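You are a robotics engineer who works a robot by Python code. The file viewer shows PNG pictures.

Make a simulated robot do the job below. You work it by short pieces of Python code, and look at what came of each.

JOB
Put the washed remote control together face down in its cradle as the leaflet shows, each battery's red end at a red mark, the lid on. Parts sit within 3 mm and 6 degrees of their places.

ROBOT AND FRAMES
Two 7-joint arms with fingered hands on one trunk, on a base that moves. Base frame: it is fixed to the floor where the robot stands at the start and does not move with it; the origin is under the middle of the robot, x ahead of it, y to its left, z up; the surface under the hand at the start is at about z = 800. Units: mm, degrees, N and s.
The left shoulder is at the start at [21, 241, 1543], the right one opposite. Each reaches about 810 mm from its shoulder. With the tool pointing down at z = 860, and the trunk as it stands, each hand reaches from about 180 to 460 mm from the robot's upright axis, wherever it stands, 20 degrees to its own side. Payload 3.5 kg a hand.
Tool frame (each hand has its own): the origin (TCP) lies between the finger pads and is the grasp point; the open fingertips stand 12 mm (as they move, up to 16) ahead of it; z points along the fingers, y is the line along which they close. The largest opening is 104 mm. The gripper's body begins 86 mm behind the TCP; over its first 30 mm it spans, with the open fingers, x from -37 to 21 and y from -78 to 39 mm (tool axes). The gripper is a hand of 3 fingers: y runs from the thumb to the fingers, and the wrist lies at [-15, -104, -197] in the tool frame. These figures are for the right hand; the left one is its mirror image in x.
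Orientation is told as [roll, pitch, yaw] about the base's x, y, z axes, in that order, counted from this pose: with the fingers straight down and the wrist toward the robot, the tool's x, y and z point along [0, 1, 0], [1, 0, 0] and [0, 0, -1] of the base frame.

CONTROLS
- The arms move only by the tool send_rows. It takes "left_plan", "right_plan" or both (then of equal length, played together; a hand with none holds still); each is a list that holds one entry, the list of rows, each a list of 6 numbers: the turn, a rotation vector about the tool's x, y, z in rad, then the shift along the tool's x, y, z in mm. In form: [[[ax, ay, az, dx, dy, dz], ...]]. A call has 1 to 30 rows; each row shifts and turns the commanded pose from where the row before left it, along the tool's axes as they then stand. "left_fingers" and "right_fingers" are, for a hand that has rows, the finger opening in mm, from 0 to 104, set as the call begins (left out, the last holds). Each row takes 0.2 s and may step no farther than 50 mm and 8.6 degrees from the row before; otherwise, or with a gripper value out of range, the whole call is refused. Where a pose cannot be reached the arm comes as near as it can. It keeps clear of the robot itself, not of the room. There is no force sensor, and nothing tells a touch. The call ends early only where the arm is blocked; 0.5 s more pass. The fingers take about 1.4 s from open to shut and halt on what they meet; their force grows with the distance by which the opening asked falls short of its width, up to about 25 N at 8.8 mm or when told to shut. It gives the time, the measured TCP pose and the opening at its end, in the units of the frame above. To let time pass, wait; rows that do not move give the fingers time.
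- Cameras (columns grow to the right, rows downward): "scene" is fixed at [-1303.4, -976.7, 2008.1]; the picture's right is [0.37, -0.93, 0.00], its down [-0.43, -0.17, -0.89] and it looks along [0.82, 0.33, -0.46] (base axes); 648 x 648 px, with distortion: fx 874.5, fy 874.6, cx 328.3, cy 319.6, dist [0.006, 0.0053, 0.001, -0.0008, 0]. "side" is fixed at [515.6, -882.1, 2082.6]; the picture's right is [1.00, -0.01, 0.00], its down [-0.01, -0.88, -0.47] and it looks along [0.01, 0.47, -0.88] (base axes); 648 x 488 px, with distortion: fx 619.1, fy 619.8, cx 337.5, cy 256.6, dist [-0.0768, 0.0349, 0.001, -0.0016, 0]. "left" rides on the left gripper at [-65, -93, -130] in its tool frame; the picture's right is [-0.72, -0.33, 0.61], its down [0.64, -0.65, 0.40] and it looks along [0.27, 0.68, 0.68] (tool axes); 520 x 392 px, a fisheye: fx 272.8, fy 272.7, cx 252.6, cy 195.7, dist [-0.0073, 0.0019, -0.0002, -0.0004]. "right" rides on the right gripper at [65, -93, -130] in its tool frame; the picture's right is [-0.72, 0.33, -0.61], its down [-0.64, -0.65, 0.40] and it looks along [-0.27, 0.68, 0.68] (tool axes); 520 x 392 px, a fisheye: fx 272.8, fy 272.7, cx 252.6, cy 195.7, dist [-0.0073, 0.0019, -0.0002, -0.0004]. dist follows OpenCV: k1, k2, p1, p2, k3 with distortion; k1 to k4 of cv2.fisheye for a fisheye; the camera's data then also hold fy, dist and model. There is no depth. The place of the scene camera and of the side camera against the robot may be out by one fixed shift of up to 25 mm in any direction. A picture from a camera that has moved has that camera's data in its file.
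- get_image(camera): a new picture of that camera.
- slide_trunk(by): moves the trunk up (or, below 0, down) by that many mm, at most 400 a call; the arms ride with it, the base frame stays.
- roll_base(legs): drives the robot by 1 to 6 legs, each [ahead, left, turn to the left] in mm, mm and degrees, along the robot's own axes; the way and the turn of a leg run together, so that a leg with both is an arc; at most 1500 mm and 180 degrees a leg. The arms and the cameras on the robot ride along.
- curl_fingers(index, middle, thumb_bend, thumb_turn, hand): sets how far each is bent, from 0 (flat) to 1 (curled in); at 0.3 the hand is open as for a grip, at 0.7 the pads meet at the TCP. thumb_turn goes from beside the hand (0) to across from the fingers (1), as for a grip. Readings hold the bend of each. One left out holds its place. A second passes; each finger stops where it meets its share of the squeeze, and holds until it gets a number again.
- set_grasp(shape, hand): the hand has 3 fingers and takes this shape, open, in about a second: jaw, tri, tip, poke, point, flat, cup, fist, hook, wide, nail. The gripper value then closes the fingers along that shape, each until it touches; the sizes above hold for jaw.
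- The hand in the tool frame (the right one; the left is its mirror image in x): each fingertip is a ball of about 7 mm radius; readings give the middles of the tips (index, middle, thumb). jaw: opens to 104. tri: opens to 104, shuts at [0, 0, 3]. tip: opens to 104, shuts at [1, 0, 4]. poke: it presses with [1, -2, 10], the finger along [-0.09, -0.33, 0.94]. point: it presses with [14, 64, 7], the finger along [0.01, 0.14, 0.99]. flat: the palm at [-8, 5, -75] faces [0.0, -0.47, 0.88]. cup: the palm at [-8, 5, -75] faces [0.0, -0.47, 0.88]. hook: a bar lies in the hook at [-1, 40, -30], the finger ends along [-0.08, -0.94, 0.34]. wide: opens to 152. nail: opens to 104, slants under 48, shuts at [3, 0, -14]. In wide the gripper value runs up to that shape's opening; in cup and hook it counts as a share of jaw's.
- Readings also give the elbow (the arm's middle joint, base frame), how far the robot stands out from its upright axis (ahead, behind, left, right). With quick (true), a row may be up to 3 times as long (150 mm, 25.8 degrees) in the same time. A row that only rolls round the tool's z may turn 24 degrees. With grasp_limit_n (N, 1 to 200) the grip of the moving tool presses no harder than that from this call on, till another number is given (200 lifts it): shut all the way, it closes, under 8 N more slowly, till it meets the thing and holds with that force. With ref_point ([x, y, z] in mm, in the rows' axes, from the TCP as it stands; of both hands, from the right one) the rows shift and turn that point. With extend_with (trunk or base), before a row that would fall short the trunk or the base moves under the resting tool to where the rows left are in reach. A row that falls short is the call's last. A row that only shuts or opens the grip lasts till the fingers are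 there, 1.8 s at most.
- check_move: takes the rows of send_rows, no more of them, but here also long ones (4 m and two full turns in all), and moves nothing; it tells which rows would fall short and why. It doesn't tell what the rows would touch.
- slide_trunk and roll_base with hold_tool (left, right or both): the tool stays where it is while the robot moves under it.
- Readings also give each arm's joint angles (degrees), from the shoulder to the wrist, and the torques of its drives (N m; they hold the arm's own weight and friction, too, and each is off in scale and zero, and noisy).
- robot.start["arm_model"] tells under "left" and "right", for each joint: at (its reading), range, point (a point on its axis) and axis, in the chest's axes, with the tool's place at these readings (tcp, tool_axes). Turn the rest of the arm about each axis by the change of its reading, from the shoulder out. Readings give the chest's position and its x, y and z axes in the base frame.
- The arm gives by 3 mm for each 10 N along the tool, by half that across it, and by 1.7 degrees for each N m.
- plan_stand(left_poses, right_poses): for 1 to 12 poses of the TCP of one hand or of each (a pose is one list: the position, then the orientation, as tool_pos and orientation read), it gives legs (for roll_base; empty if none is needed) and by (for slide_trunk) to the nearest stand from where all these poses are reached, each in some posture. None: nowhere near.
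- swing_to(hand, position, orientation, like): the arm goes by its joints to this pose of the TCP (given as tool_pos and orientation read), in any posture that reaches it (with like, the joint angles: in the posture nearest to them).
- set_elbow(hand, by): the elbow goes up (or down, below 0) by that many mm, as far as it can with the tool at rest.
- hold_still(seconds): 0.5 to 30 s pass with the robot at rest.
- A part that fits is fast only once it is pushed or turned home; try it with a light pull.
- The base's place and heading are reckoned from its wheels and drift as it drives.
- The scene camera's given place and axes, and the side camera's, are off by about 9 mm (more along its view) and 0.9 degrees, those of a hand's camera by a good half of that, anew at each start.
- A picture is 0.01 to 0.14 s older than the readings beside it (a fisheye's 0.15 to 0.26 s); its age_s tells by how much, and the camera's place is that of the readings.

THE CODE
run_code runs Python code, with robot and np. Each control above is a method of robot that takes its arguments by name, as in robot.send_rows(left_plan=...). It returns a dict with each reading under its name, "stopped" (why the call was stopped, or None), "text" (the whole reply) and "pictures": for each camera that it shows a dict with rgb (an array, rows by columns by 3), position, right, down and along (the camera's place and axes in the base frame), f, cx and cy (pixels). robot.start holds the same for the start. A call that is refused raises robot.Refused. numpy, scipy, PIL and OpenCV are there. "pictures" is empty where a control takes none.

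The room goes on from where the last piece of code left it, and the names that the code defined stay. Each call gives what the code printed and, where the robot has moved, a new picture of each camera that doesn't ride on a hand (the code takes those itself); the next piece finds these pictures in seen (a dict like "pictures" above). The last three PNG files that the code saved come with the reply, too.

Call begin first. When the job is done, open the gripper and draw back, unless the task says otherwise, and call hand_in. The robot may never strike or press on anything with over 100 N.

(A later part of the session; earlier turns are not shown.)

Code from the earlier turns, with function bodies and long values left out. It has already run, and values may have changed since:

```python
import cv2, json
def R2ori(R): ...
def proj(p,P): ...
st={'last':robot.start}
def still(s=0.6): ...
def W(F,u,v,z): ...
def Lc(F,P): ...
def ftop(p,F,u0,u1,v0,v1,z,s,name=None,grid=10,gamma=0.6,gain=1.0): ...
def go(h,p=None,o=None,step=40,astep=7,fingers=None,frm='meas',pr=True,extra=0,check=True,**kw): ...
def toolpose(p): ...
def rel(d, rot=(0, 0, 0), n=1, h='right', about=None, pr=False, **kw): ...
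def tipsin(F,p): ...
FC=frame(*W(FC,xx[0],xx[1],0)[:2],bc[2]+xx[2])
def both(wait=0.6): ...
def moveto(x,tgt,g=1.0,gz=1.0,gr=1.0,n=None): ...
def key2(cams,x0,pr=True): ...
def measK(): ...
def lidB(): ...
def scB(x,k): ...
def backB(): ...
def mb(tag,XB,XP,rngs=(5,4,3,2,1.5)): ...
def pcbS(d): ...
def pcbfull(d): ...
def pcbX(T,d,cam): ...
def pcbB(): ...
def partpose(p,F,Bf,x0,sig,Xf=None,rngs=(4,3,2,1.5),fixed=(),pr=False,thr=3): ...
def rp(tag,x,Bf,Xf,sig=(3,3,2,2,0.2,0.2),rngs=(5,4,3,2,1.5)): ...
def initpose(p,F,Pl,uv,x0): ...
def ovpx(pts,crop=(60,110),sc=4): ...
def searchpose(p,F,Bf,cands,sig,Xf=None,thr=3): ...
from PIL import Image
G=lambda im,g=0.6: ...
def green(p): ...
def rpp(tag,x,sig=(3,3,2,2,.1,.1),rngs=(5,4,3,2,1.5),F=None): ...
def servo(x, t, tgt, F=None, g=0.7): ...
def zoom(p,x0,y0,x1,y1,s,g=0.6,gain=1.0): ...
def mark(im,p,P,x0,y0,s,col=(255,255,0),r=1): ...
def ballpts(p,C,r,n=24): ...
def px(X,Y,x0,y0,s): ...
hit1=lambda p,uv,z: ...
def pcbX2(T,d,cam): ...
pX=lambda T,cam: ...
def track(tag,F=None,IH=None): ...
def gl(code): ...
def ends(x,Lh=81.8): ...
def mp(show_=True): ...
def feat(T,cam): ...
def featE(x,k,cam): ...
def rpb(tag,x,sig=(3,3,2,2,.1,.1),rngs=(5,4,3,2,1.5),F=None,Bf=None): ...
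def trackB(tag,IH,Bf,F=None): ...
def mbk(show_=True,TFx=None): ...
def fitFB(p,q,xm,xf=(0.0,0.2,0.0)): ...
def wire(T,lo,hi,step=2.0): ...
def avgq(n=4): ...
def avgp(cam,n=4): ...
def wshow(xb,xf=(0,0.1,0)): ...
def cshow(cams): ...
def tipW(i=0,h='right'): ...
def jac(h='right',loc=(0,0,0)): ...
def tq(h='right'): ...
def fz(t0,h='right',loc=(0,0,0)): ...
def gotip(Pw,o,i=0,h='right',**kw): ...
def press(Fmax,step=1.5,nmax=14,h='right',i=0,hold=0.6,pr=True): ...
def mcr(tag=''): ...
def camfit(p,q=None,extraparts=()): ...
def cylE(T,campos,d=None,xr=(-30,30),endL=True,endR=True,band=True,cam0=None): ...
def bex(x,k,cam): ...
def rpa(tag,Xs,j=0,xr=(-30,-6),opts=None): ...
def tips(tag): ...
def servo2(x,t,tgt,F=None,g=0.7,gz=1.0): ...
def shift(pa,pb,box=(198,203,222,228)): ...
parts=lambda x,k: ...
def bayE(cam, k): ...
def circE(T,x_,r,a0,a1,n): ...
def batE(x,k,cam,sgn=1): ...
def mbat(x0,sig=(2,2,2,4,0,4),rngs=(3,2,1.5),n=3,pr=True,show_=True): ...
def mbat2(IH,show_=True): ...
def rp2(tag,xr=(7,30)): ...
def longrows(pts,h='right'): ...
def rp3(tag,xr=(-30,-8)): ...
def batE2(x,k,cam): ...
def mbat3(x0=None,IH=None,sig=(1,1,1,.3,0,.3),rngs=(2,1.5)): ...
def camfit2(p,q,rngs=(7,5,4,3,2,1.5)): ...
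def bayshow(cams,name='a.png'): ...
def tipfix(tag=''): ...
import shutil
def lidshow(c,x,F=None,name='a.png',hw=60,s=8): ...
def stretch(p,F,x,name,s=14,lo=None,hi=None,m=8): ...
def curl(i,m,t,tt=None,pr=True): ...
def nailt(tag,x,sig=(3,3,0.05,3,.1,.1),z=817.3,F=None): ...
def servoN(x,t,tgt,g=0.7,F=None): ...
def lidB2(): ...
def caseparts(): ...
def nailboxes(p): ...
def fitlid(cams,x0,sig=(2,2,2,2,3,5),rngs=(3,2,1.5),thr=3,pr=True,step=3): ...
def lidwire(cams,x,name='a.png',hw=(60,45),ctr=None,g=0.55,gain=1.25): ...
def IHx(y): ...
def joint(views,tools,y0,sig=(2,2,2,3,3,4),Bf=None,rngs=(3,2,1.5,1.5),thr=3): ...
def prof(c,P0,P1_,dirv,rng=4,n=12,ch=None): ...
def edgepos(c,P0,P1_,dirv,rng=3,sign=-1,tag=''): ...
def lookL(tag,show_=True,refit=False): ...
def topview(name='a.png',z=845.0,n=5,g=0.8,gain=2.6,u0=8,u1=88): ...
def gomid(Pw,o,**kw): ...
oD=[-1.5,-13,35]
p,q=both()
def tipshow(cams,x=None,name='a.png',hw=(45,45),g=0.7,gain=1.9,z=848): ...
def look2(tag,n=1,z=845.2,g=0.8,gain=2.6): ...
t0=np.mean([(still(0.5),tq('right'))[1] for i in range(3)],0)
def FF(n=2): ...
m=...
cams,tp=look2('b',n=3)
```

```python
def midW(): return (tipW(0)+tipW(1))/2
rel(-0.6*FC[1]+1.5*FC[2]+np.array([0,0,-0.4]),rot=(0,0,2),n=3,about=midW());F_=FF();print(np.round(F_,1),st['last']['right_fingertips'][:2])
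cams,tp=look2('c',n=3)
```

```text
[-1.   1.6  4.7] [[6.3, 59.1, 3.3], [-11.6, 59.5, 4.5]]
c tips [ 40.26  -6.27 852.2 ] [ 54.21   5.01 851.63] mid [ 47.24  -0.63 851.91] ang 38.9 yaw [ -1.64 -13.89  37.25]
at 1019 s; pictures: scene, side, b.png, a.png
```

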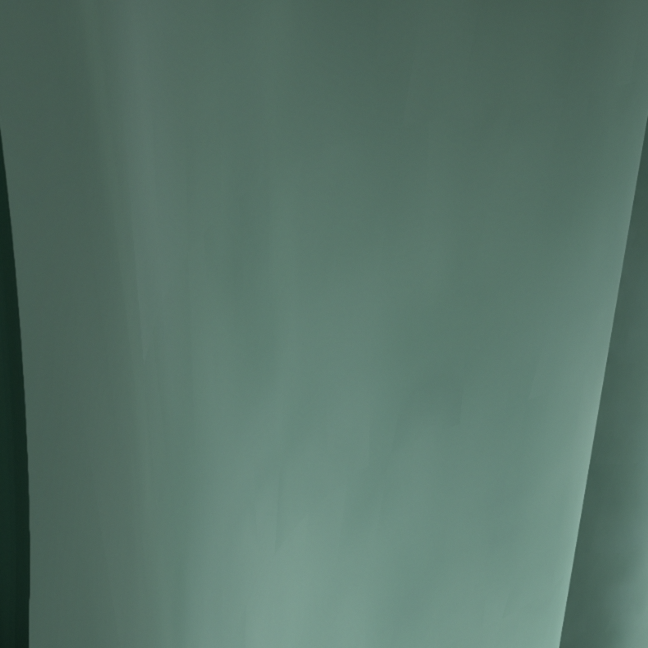

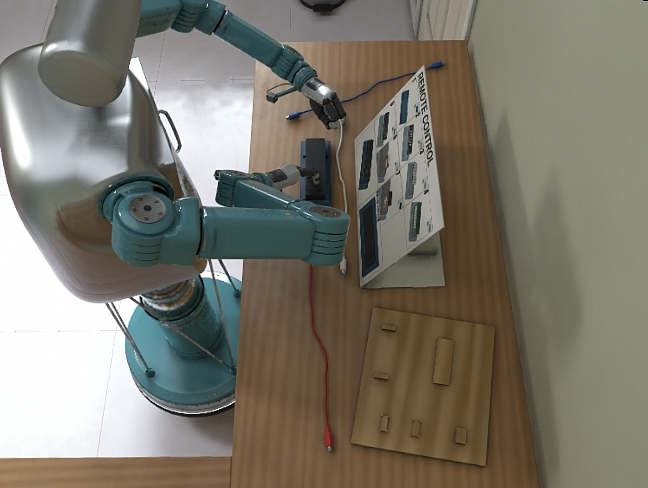

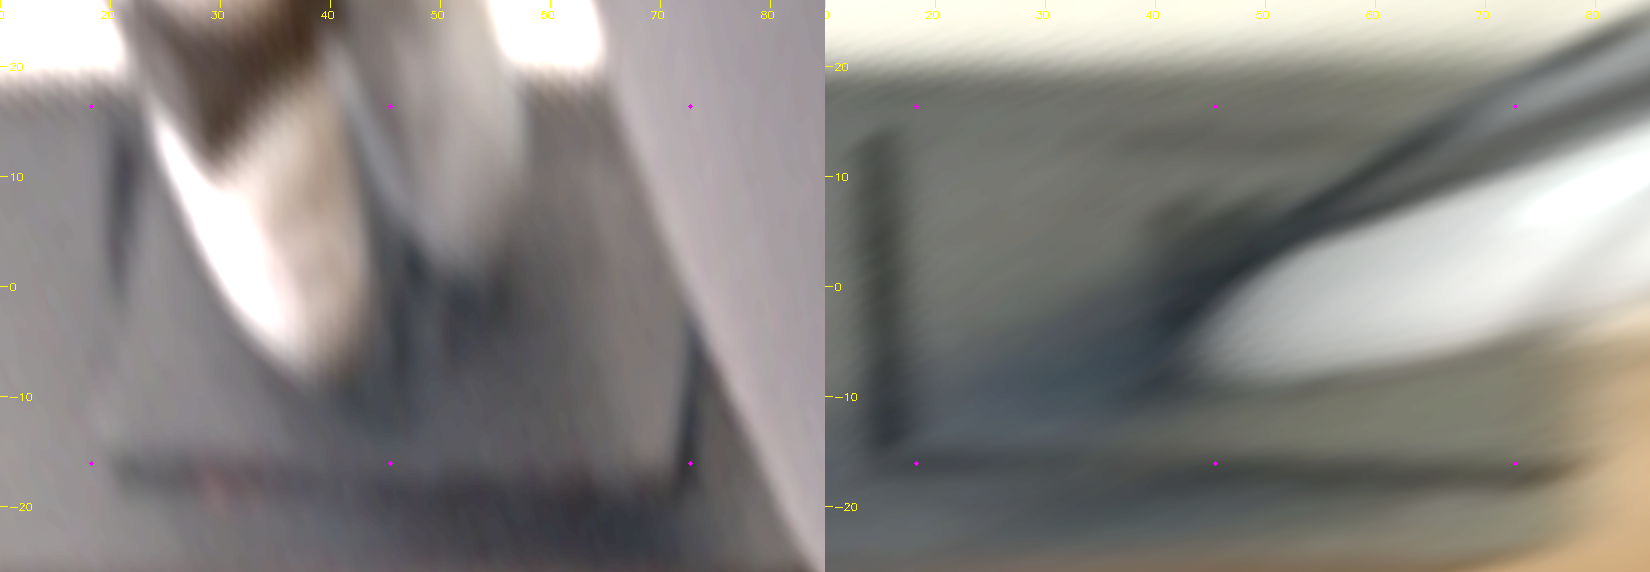

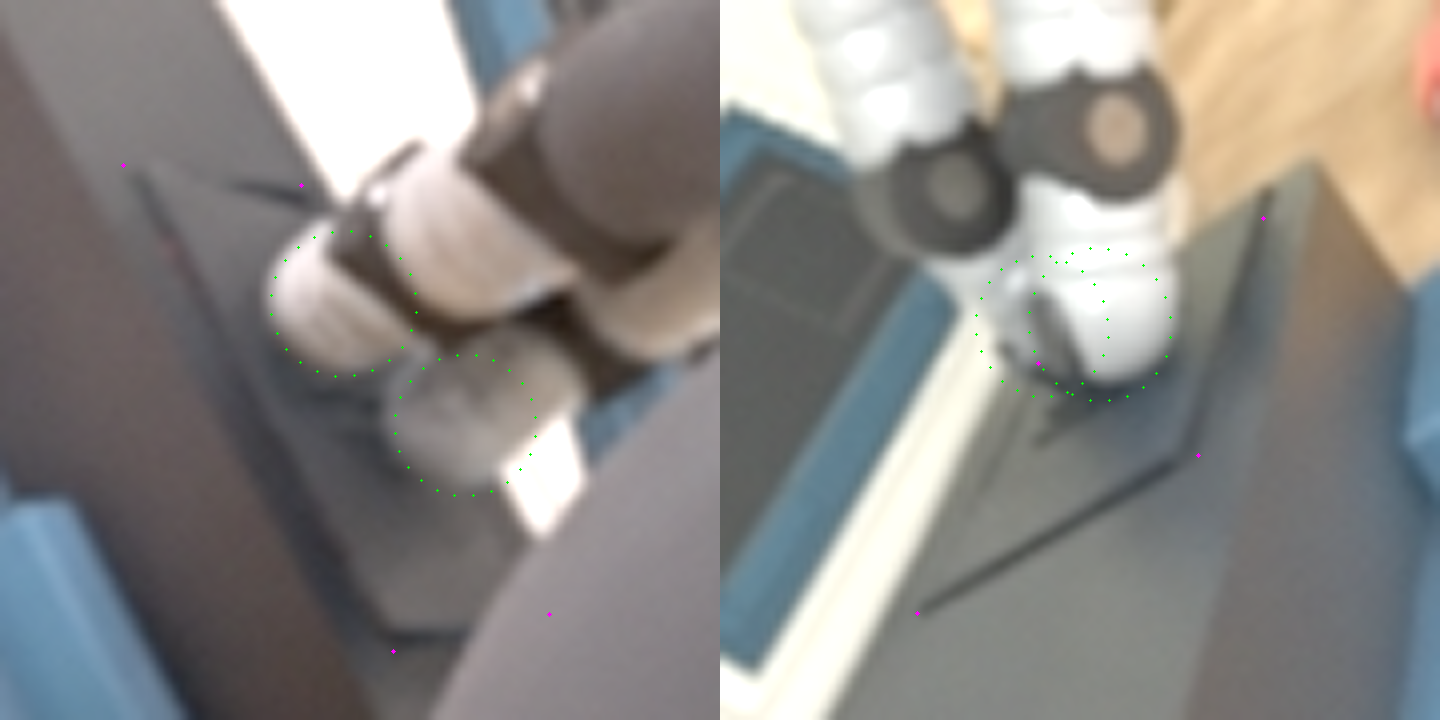

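```python
rel([0,0,6],n=3);still(0.6)
cams,tp=look2('up',n=3);shutil.copy('a.png','c.png')
rel([0,0,24],n=3)
go('right',[475,-40,885],[0,10,20],step=15,astep=4);still(0.6);print(st['last']['right_joint angles'],[Lc(FC,tipW(i)) for i in range(3)])
DX0=[np.zeros(3),np.array([2.,2,-1]),np.array([-2.,2,-1])]
pa3,qa3=topview(z=843.9);print(Lc(FC,pa3['position']))
```

```text
up tips [ 40.36  -5.81 854.54] [ 54.06   4.59 854.8 ] mid [ 47.21  -0.61 854.67] ang 37.2 yaw [ -1.51 -13.05  37.16]
right t 1034.1 pos [475.5, -41.3, 885.4] ori [0.2, 10.0, 20.2] w 96.4 stopped None
[83.8, 20.9, -105.6, 110.7, 44.7, -79.5, 101.0] [array([ 62.88,  64.9 , 871.71]), array([ 79.  ,  70.89, 871.44]), array([109.17, -41.94, 894.22])]
  cam 93 [-0.2   0.18 -0.15]
  cam 94 [-0.13  0.25 -0.14]
  cam 94 [-0.29  0.27 -0.16]
[  57.79  -76.04 1027.17]
at 1045 s; pictures: scene, side, c.png, a.png, b.png
```

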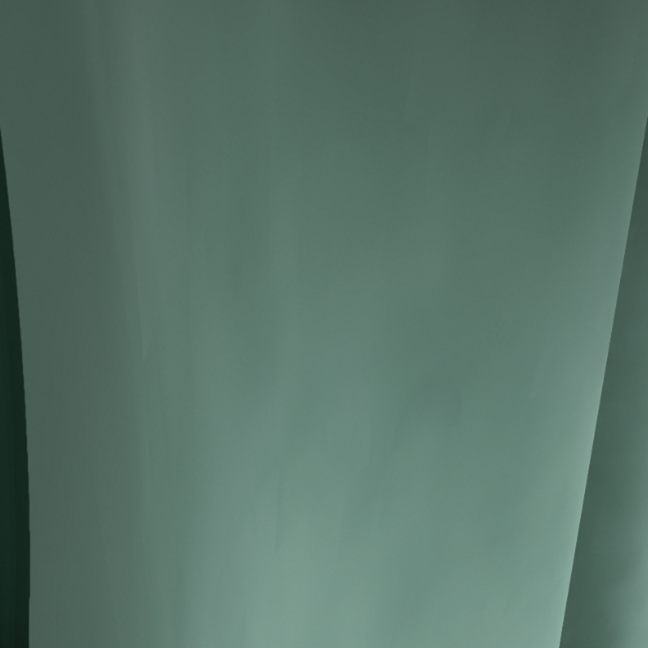

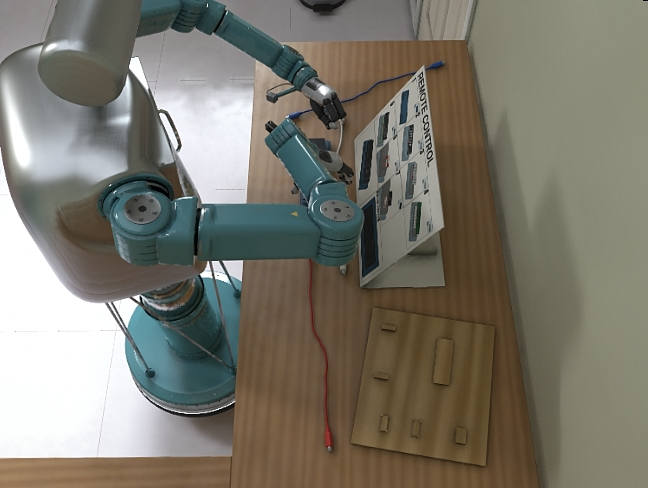

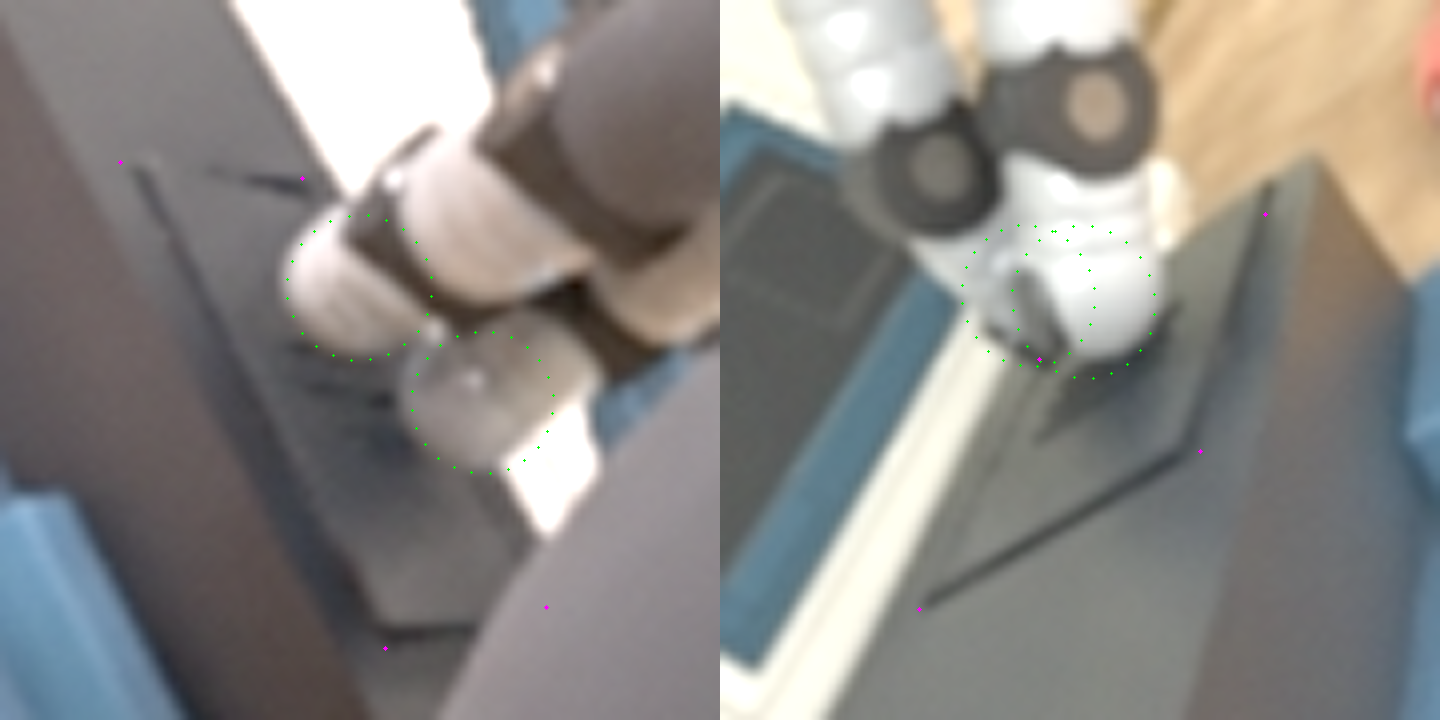

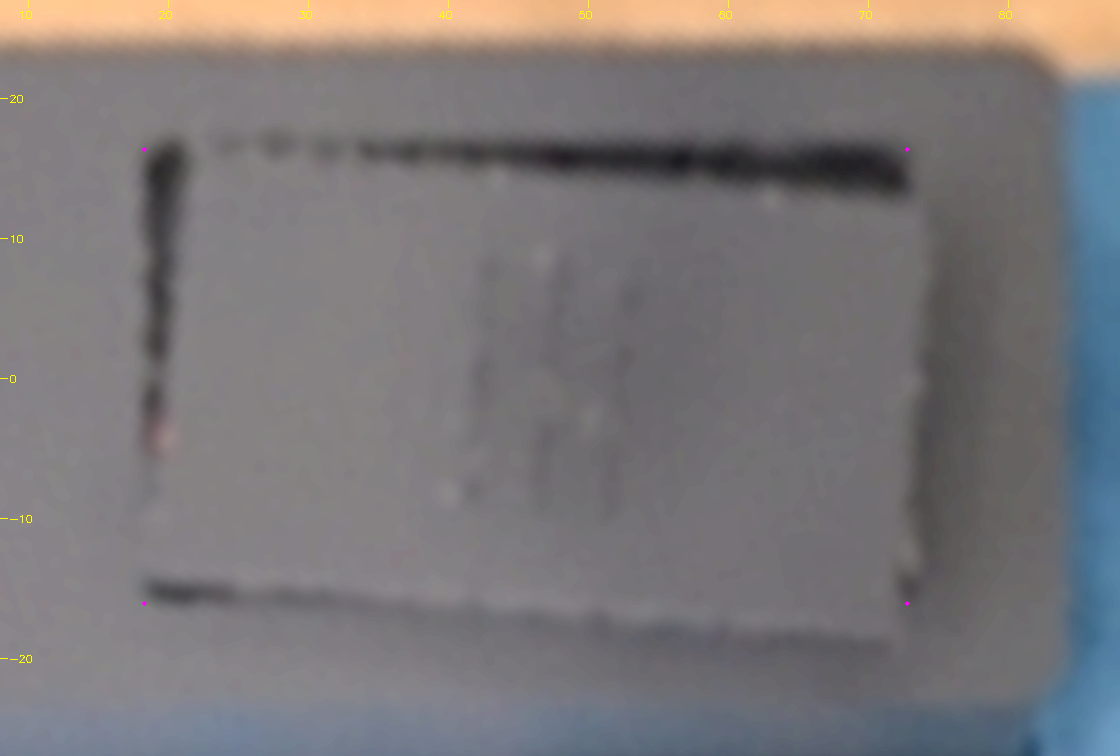

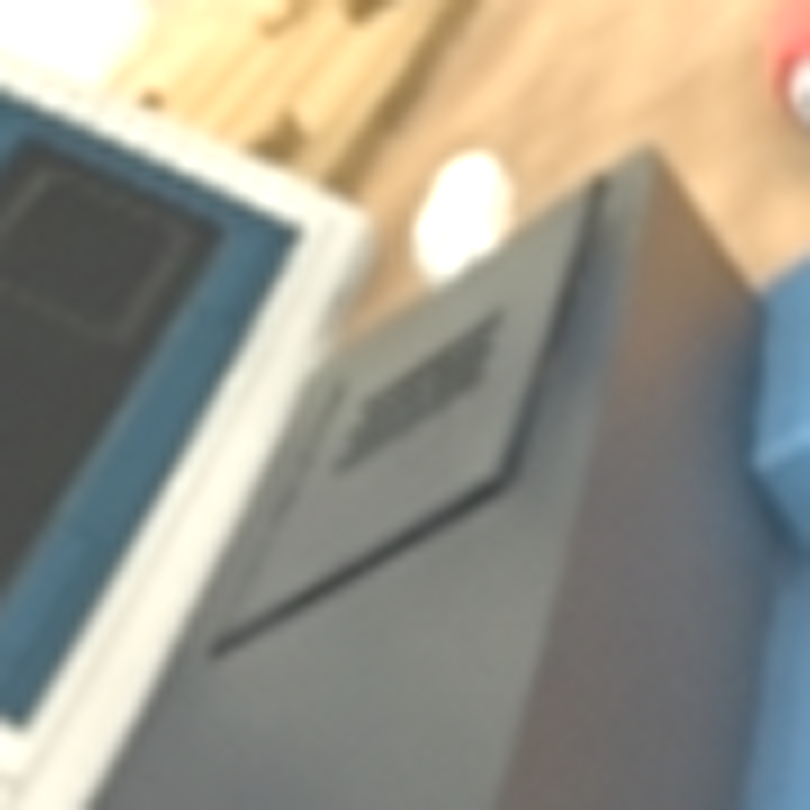

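```python
gomid(W(FC,58,-3,875),[-1.5,-13,33],step=15,astep=4);still(0.5)
gomid(W(FC,59.5,-4,857),[-1.5,-13,33],step=6,astep=4);still(0.6)
DX0=[np.array([0,1.,0.5])]
cams,tp=look2('a',n=1);m=(tp[0]+tp[1])/2
rel((58-m[0])*FC[1]*0.8+(-2.5-m[1])*FC[2]*0.8+np.array([0,0,854-m[2]]),n=2);still(0.5)
t0=np.mean([(still(0.5),tq('right'))[1] for i in range(3)],0)
for k in range(7):
    rel([0,0,-1.1],n=1);F_=FF();m=(Lc(FC,tipW(0))+Lc(FC,tipW(1)))/2
    print(k,m,np.round(F_,1),st['last']['right_fingertips'][:2])
    if F_[2]>2.8:break
cams,tp=look2('b',n=3)
```

```text
right t 1048.9 pos [408.7, -40.3, 865.5] ori [-1.3, -12.9, 32.8] w 96.4 stopped None
right t 1051.6 pos [407.6, -42.4, 847.1] ori [-1.5, -13.3, 32.8] w 96.4 stopped None
a tips [ 51.63  -7.14 857.96] [ 66.08   2.19 858.24] mid [ 58.85  -2.48 858.1 ] ang 32.8 yaw [ -1.54 -13.38  32.8 ]
0 [ 59.02  -2.75 852.96] [0.  0.3 0.7] [[6.3, 59.1, 3.3], [-10.9, 59.2, 3.5]]
1 [ 60.17  -4.38 852.57] [0.6 0.7 1.1] [[5.9, 56.2, 3.0], [-10.9, 59.2, 3.5]]
2 [ 60.23  -6.46 851.59] [-0.  -0.3  5.6] [[6.1, 50.3, 4.8], [-10.9, 59.2, 3.5]]
b tips [ 54.35 -12.71 849.89] [ 63.95   3.15 854.35] mid [ 59.15  -4.78 852.12] ang 58.8 yaw [ -1.54 -14.03  32.78]
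at 1075 s; pictures: scene, side, b.png, a.png
```

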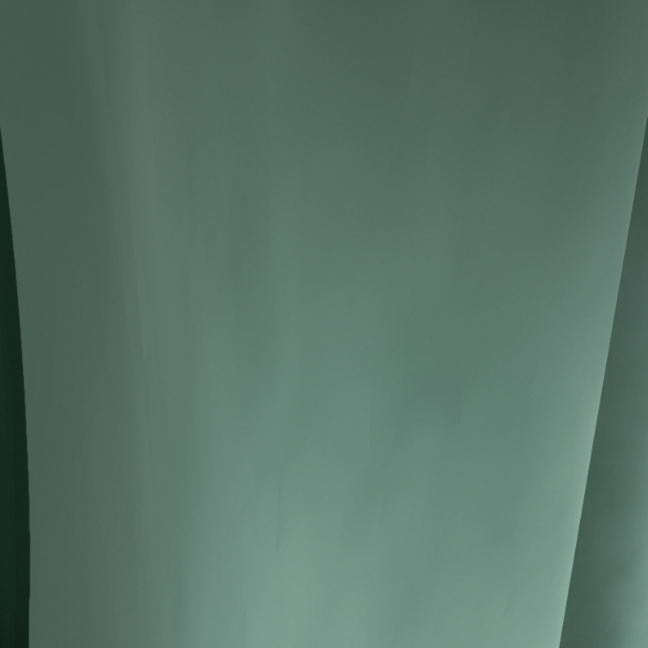

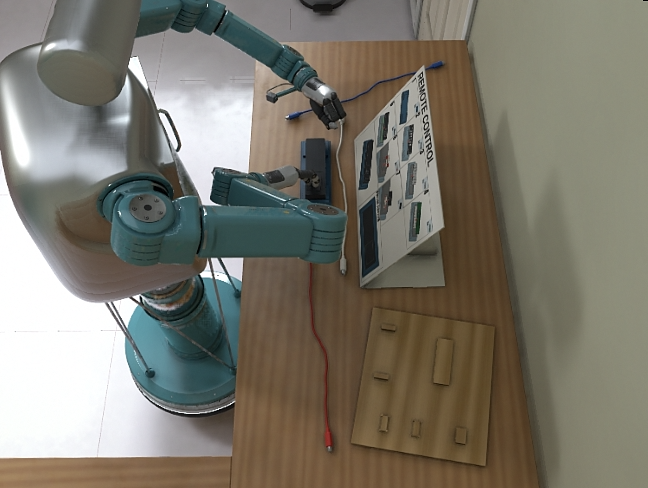

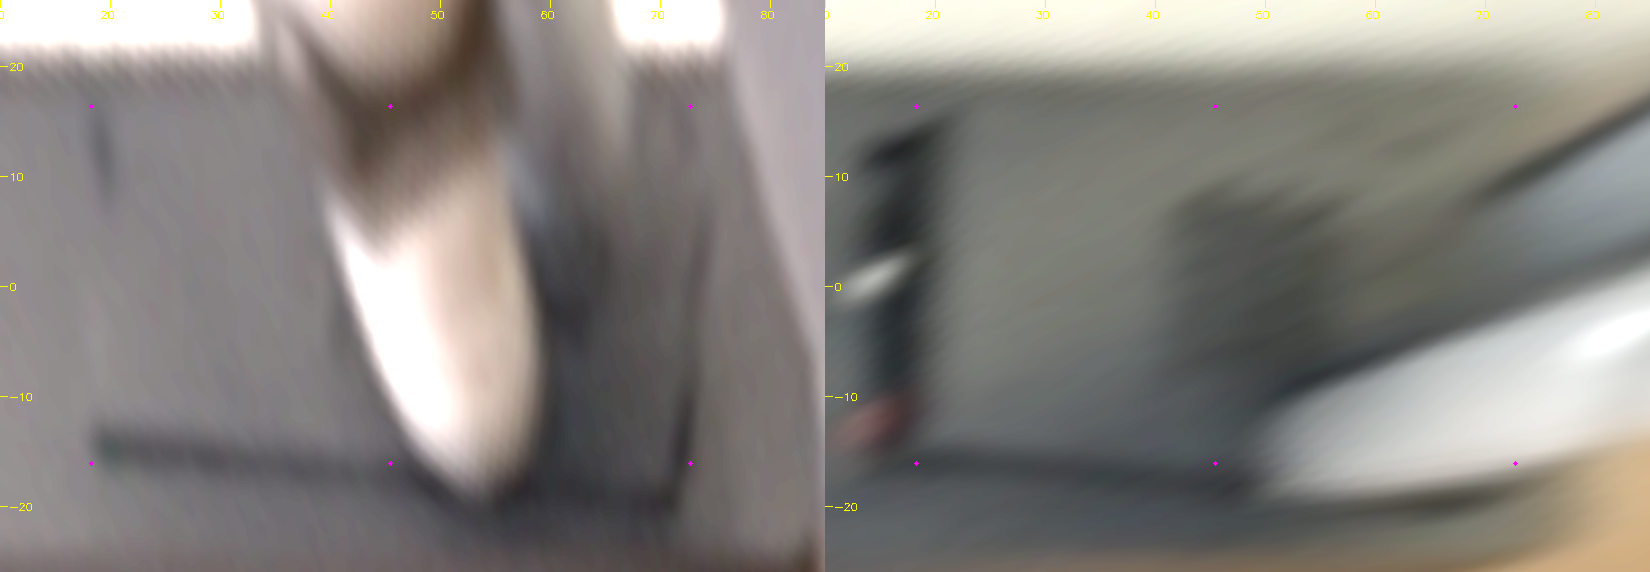

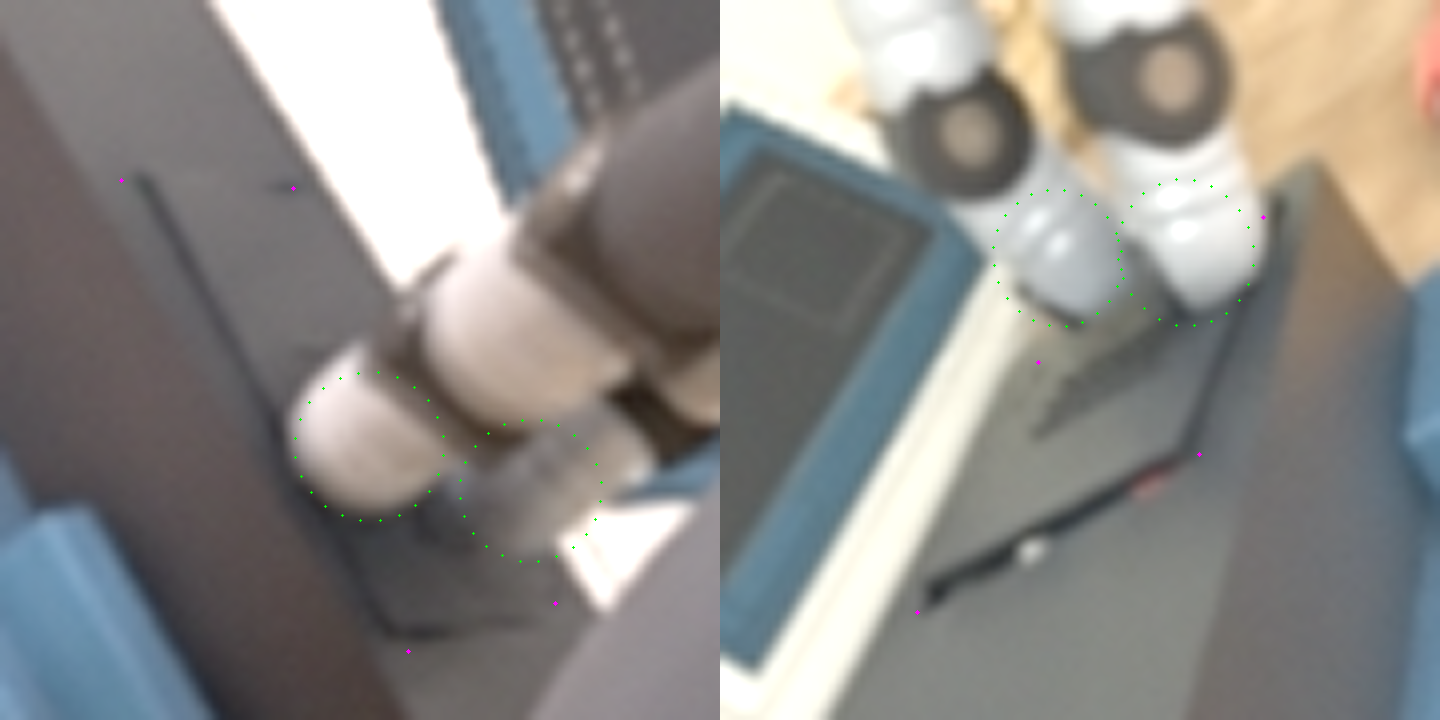

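```python
rel([0,0,9],n=3);still(0.8);print(st['last']['right_fingertips'],st['last']['right_bend'],st['last']['right_width'])
curl(0.31,0.31,0.31);still(0.6);print(st['last']['right_fingertips'],st['last']['right_bend'])
cams,tp=look2('up',n=3)
```

```text
[[6.3, 58.0, 3.0], [-10.9, 59.2, 3.5], [-0.2, -59.3, 1.3]] [0.31, 0.3, 0.34, 0.97] 95.9
curl (0.31, 0.31, 0.31) [0.31, 0.31, 0.35, 0.97] [[6.0, 57.7, 2.9], [-11.7, 58.2, 3.0], [0.1, -58.1, 2.2]] w 101.0
[[6.0, 57.7, 2.9], [-11.7, 58.2, 3.0], [0.1, -58.1, 2.2]] [0.31, 0.31, 0.35, 0.97]
up tips [ 52.95  -9.25 858.89] [ 67.62   0.65 859.44] mid [ 60.29  -4.3  859.16] ang 34.0 yaw [ -1.79 -13.07  32.85]
at 1082 s; pictures: scene, side, b.png, a.png
```

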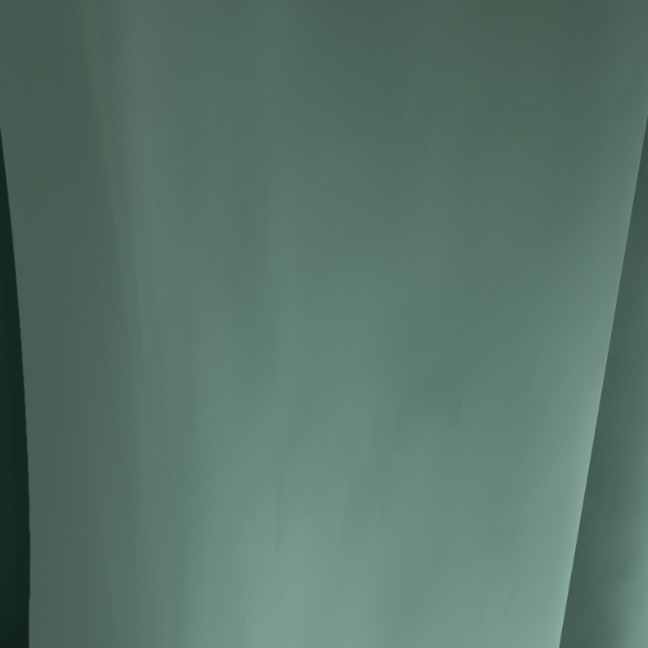

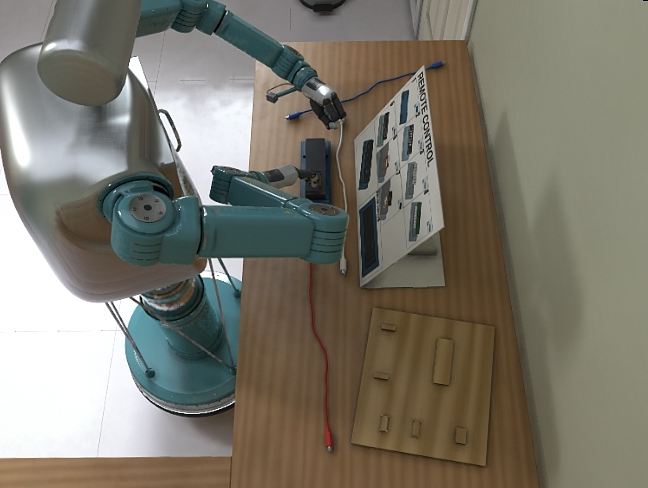

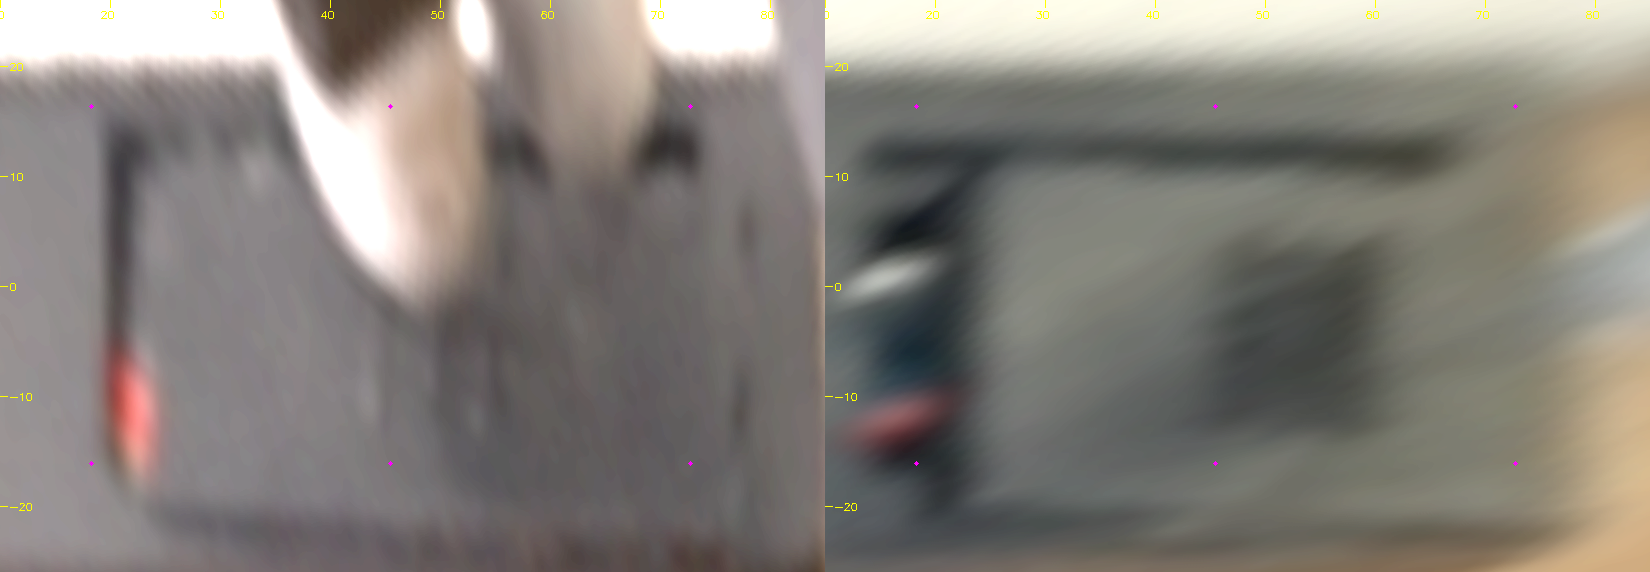

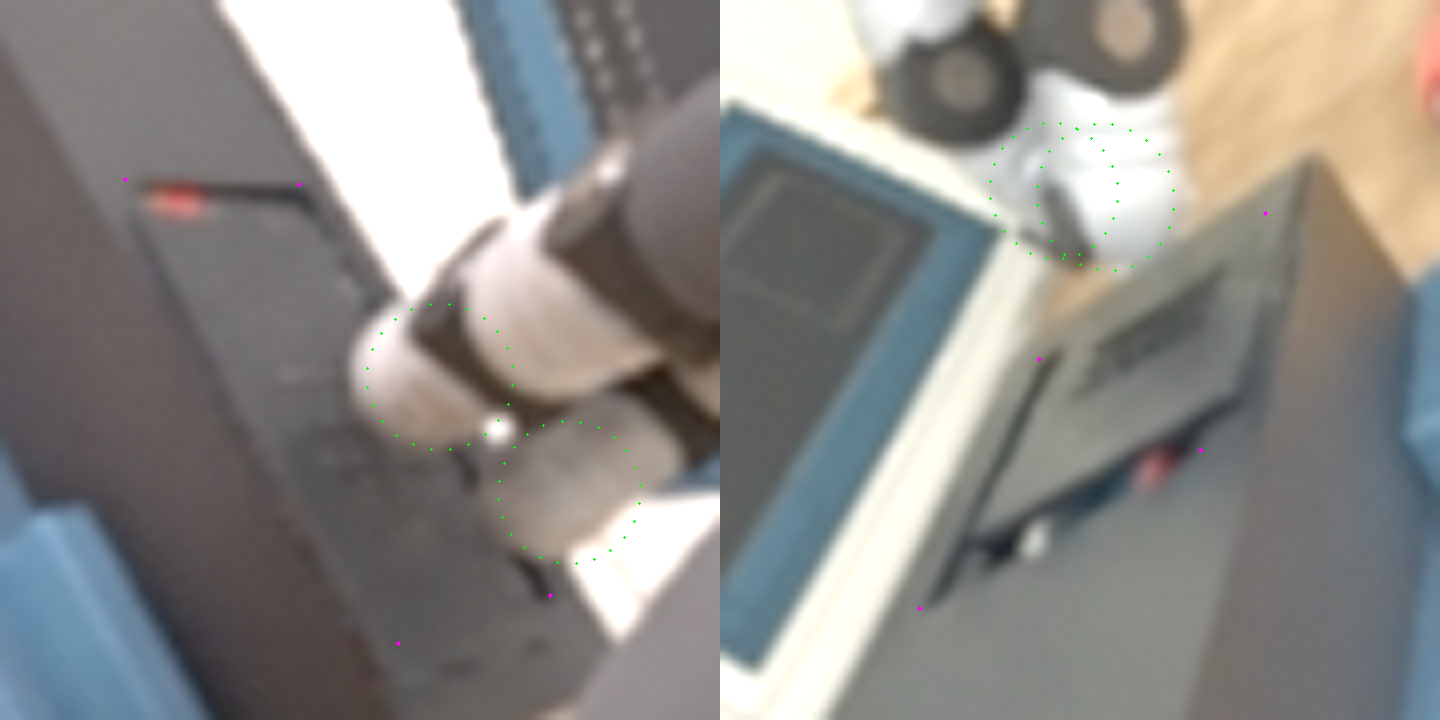

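```python
m=(tp[0]+tp[1])/2
rel((50.5-m[0])*FC[1]+(-3.8-m[1])*FC[2]+np.array([0,0,-3]),n=3);still(0.6)
gomid(midW(),[-1.0,-13,33],pr=False);still(0.6)
cams,tp=look2('a',n=1);m=(tp[0]+tp[1])/2
rel((50.5-m[0])*FC[1]*0.8+(-3.8-m[1])*FC[2]*0.8+np.array([0,0,854.2-m[2]]),n=2);still(0.5)
t0=np.mean([(still(0.5),tq('right'))[1] for i in range(3)],0)
for k in range(7):
    rel([0,0,-1.1],n=1);F_=FF();m=(Lc(FC,tipW(0))+Lc(FC,tipW(1)))/2
    print(k,m,np.round(F_,1),st['last']['right_fingertips'][:2])
    if F_[2]>2.5 or min(st['last']['right_fingertips'][0][1],st['last']['right_fingertips'][1][1])<55.5:break
cams,tp=look2('b',n=3)
```

```text
a tips [ 40.77  -8.2  855.65] [ 55.34   1.85 856.07] mid [ 48.05  -3.17 855.86] ang 34.6 yaw [ -1.33 -13.26  33.29]
0 [ 53.18  -5.3  853.52] [-0.2 -0.8  1. ] [[6.0, 57.7, 2.9], [-11.7, 58.2, 3.0]]
1 [ 51.99  -7.3  852.8 ] [-0.2  0.2  2.9] [[5.9, 55.6, 3.6], [-12.5, 56.7, 5.4]]
b tips [ 45.84 -12.58 851.37] [ 58.12   1.88 853.  ] mid [ 51.98  -5.35 852.18] ang 49.7 yaw [ -1.1  -13.33  33.3 ]
at 1092 s; pictures: scene, side, b.png, a.png
```

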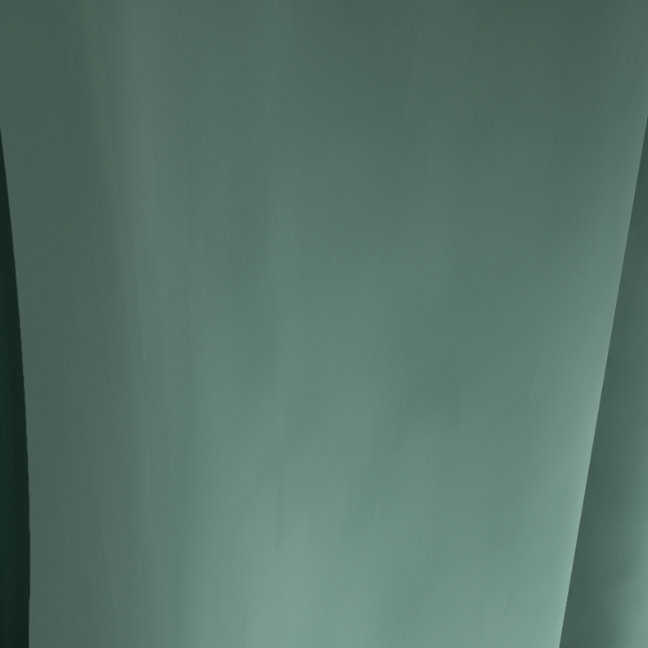

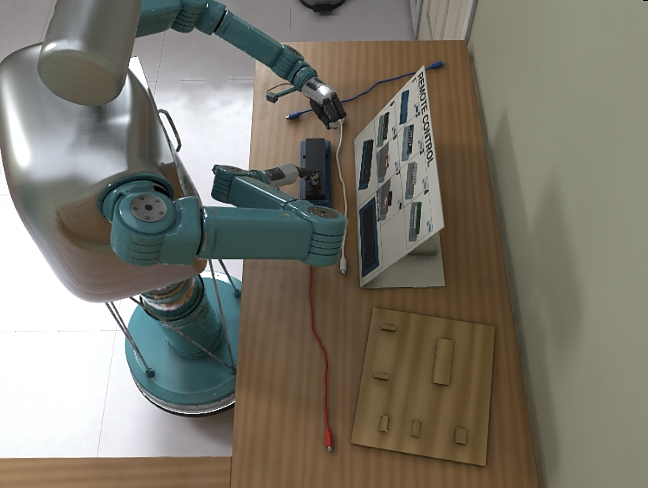

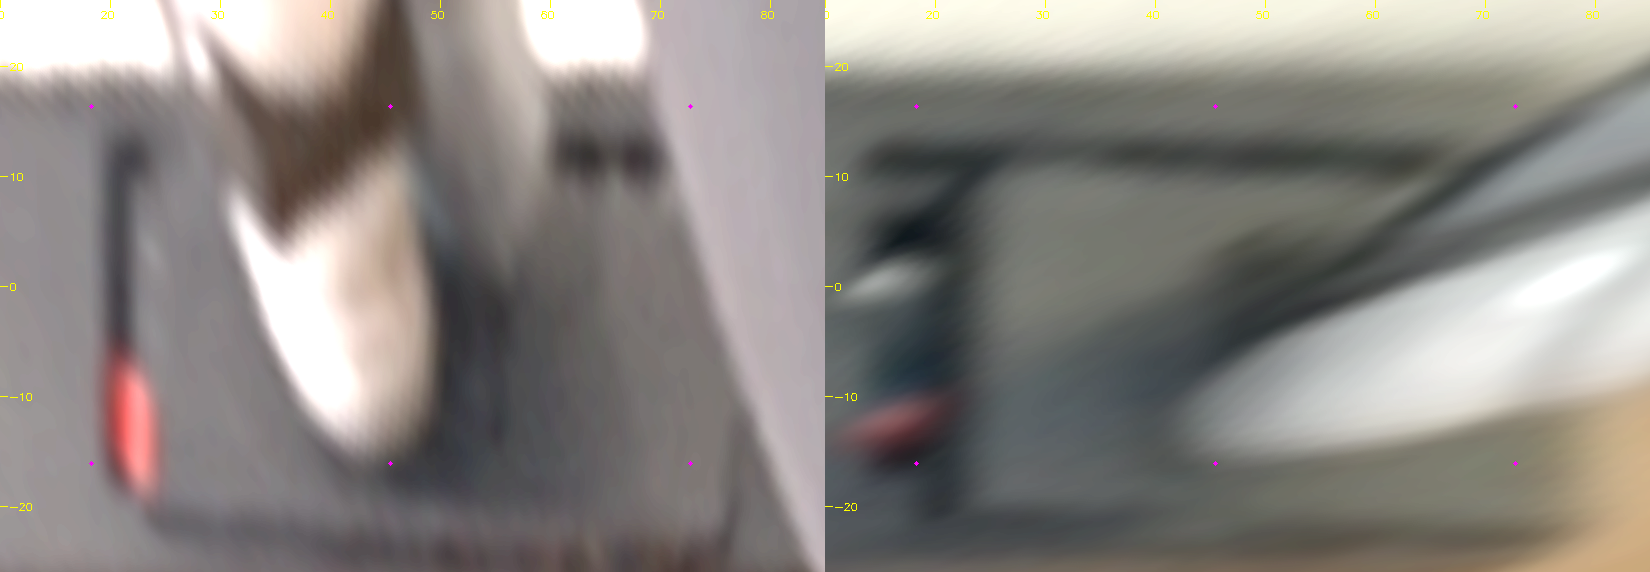

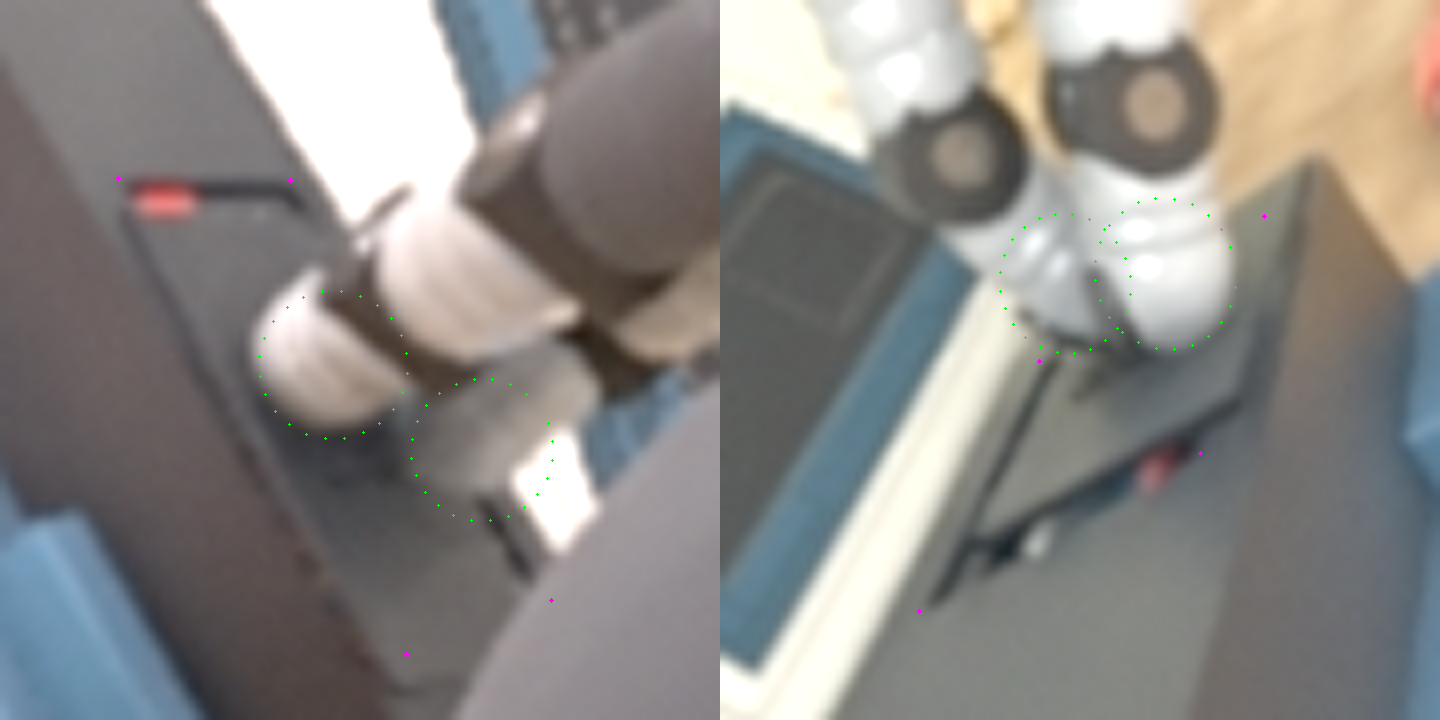

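```python
for k in range(5):
    still(0.5);print(st['last']['right_fingertips'][:2],st['last']['right_bend'],np.round(fz(t0,'right',(0,57,4)),1),st['last']['right_tool_pos'])
print(st['last']['text'][:1500])
```

```text
[[6.0, 56.2, 4.0], [-12.4, 58.5, 3.7]] [0.32, 0.31, 0.35, 0.97] [-0.5  0.4  2.7] [407.3, -34.0, 841.8]
[[5.5, 58.1, 3.4], [-12.4, 58.5, 3.7]] [0.32, 0.31, 0.35, 0.97] [1.2 1.  1.6] [407.7, -33.9, 841.7]
[[5.7, 54.4, 3.9], [-10.4, 57.1, 4.0]] [0.34, 0.32, 0.35, 0.97] [0.7 0.7 3.5] [408.7, -32.4, 842.9]
[[5.7, 54.4, 3.9], [-10.6, 57.4, 3.3]] [0.34, 0.31, 0.35, 0.98] [-0.7 -0.2  2.6] [408.4, -34.1, 842.2]
[[4.8, 51.3, 4.5], [-11.8, 56.6, 5.3]] [0.35, 0.31, 0.35, 0.97] [0.9 2.4 3.6] [407.7, -32.4, 844.1]
time: 1095.2
left_tool_pos: [526.9, 119.8, 889.0]
left_orientation: [0.1, -48.0, -48.4]
left_width: 0.2
left_shape: fist
left_bend: [1.0, 1.0, 0.86, 0.85]
left_fingertips: [[-5.2, -5.2, -58.1], [9.5, -7.5, -58.0], [-20.0, 17.6, -20.1]]
left_joint angles: [62.1, 39.1, -94.4, 68.0, 16.2, 43.0, 44.9]
left_joint torques: [11.03, 1.84, 5.24, 1.21, 0.56, 0.64, 0.06]
left_elbow: [165.2, 318.3, 1101.3]
right_tool_pos: [407.7, -32.4, 844.1]
right_orientation: [-1.1, -13.6, 33.4]
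right_width: 94.9
right_shape: fingers
right_bend: [0.35, 0.31, 0.35, 0.97]
right_fingertips: [[4.8, 51.3, 4.5], [-11.8, 56.6, 5.3], [0.1, -58.1, 2.2]]
right_joint angles: [72.6, 13.2, -121.4, 119.5, 3.4, -92.5, 113.4]
right_joint torques: [5.93, -0.76, 0.98, 1.49, 0.59, -0.06, -0.02]
right_elbow: [477.4, -306.0, 1109.5]
trunk travel left (down, up): [-338.0, 416.0]
robot x, y, heading: [72.2, -161.3, 21.6]
stands out: [548.0, 240.0, 474.0, 356.0]
chest position: [103.5, -146.1, 1244.4]
chest axes: [[0.9253, 0.3663, -0.0984], [-0.3681, 0.9298, -0.0001], [0.0915, 0.0363, 0.9951]]
at 1095 s; pictures: scene, side
```

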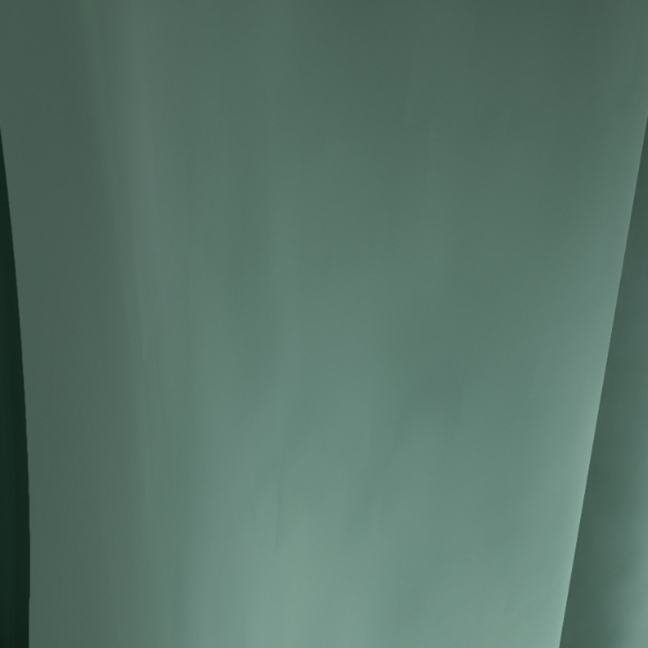

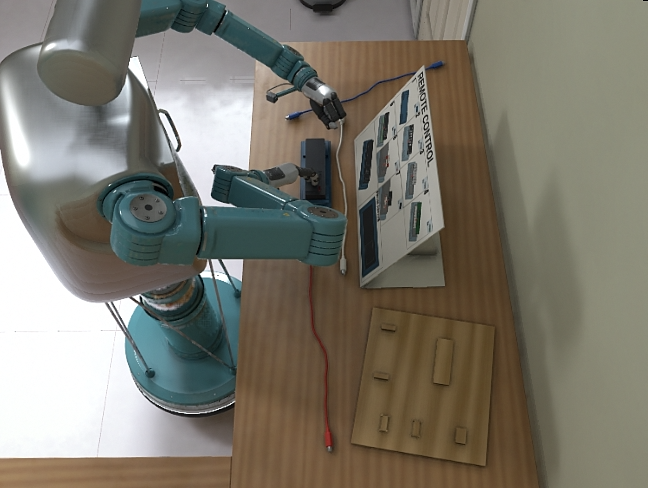

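```python
rel(-4*FC[1]+4.5*FC[2]+np.array([0,0,-1.0]),n=4)
print(st['last']['right_fingertips'][:2],np.round(fz(t0,'right',(0,57,4)),1))
cams,tp=look2('c',n=1)
```

```text
[[5.4, 58.2, 3.0], [-11.8, 56.6, 5.3]] [-2.   1.1  5.1]
c tips [ 39.41  -4.82 849.43] [ 51.04   6.43 851.21] mid [ 45.23   0.8  850.32] ang 44.1 yaw [ -1.16 -13.34  33.21]
at 1097 s; pictures: scene, side, b.png, a.png
```

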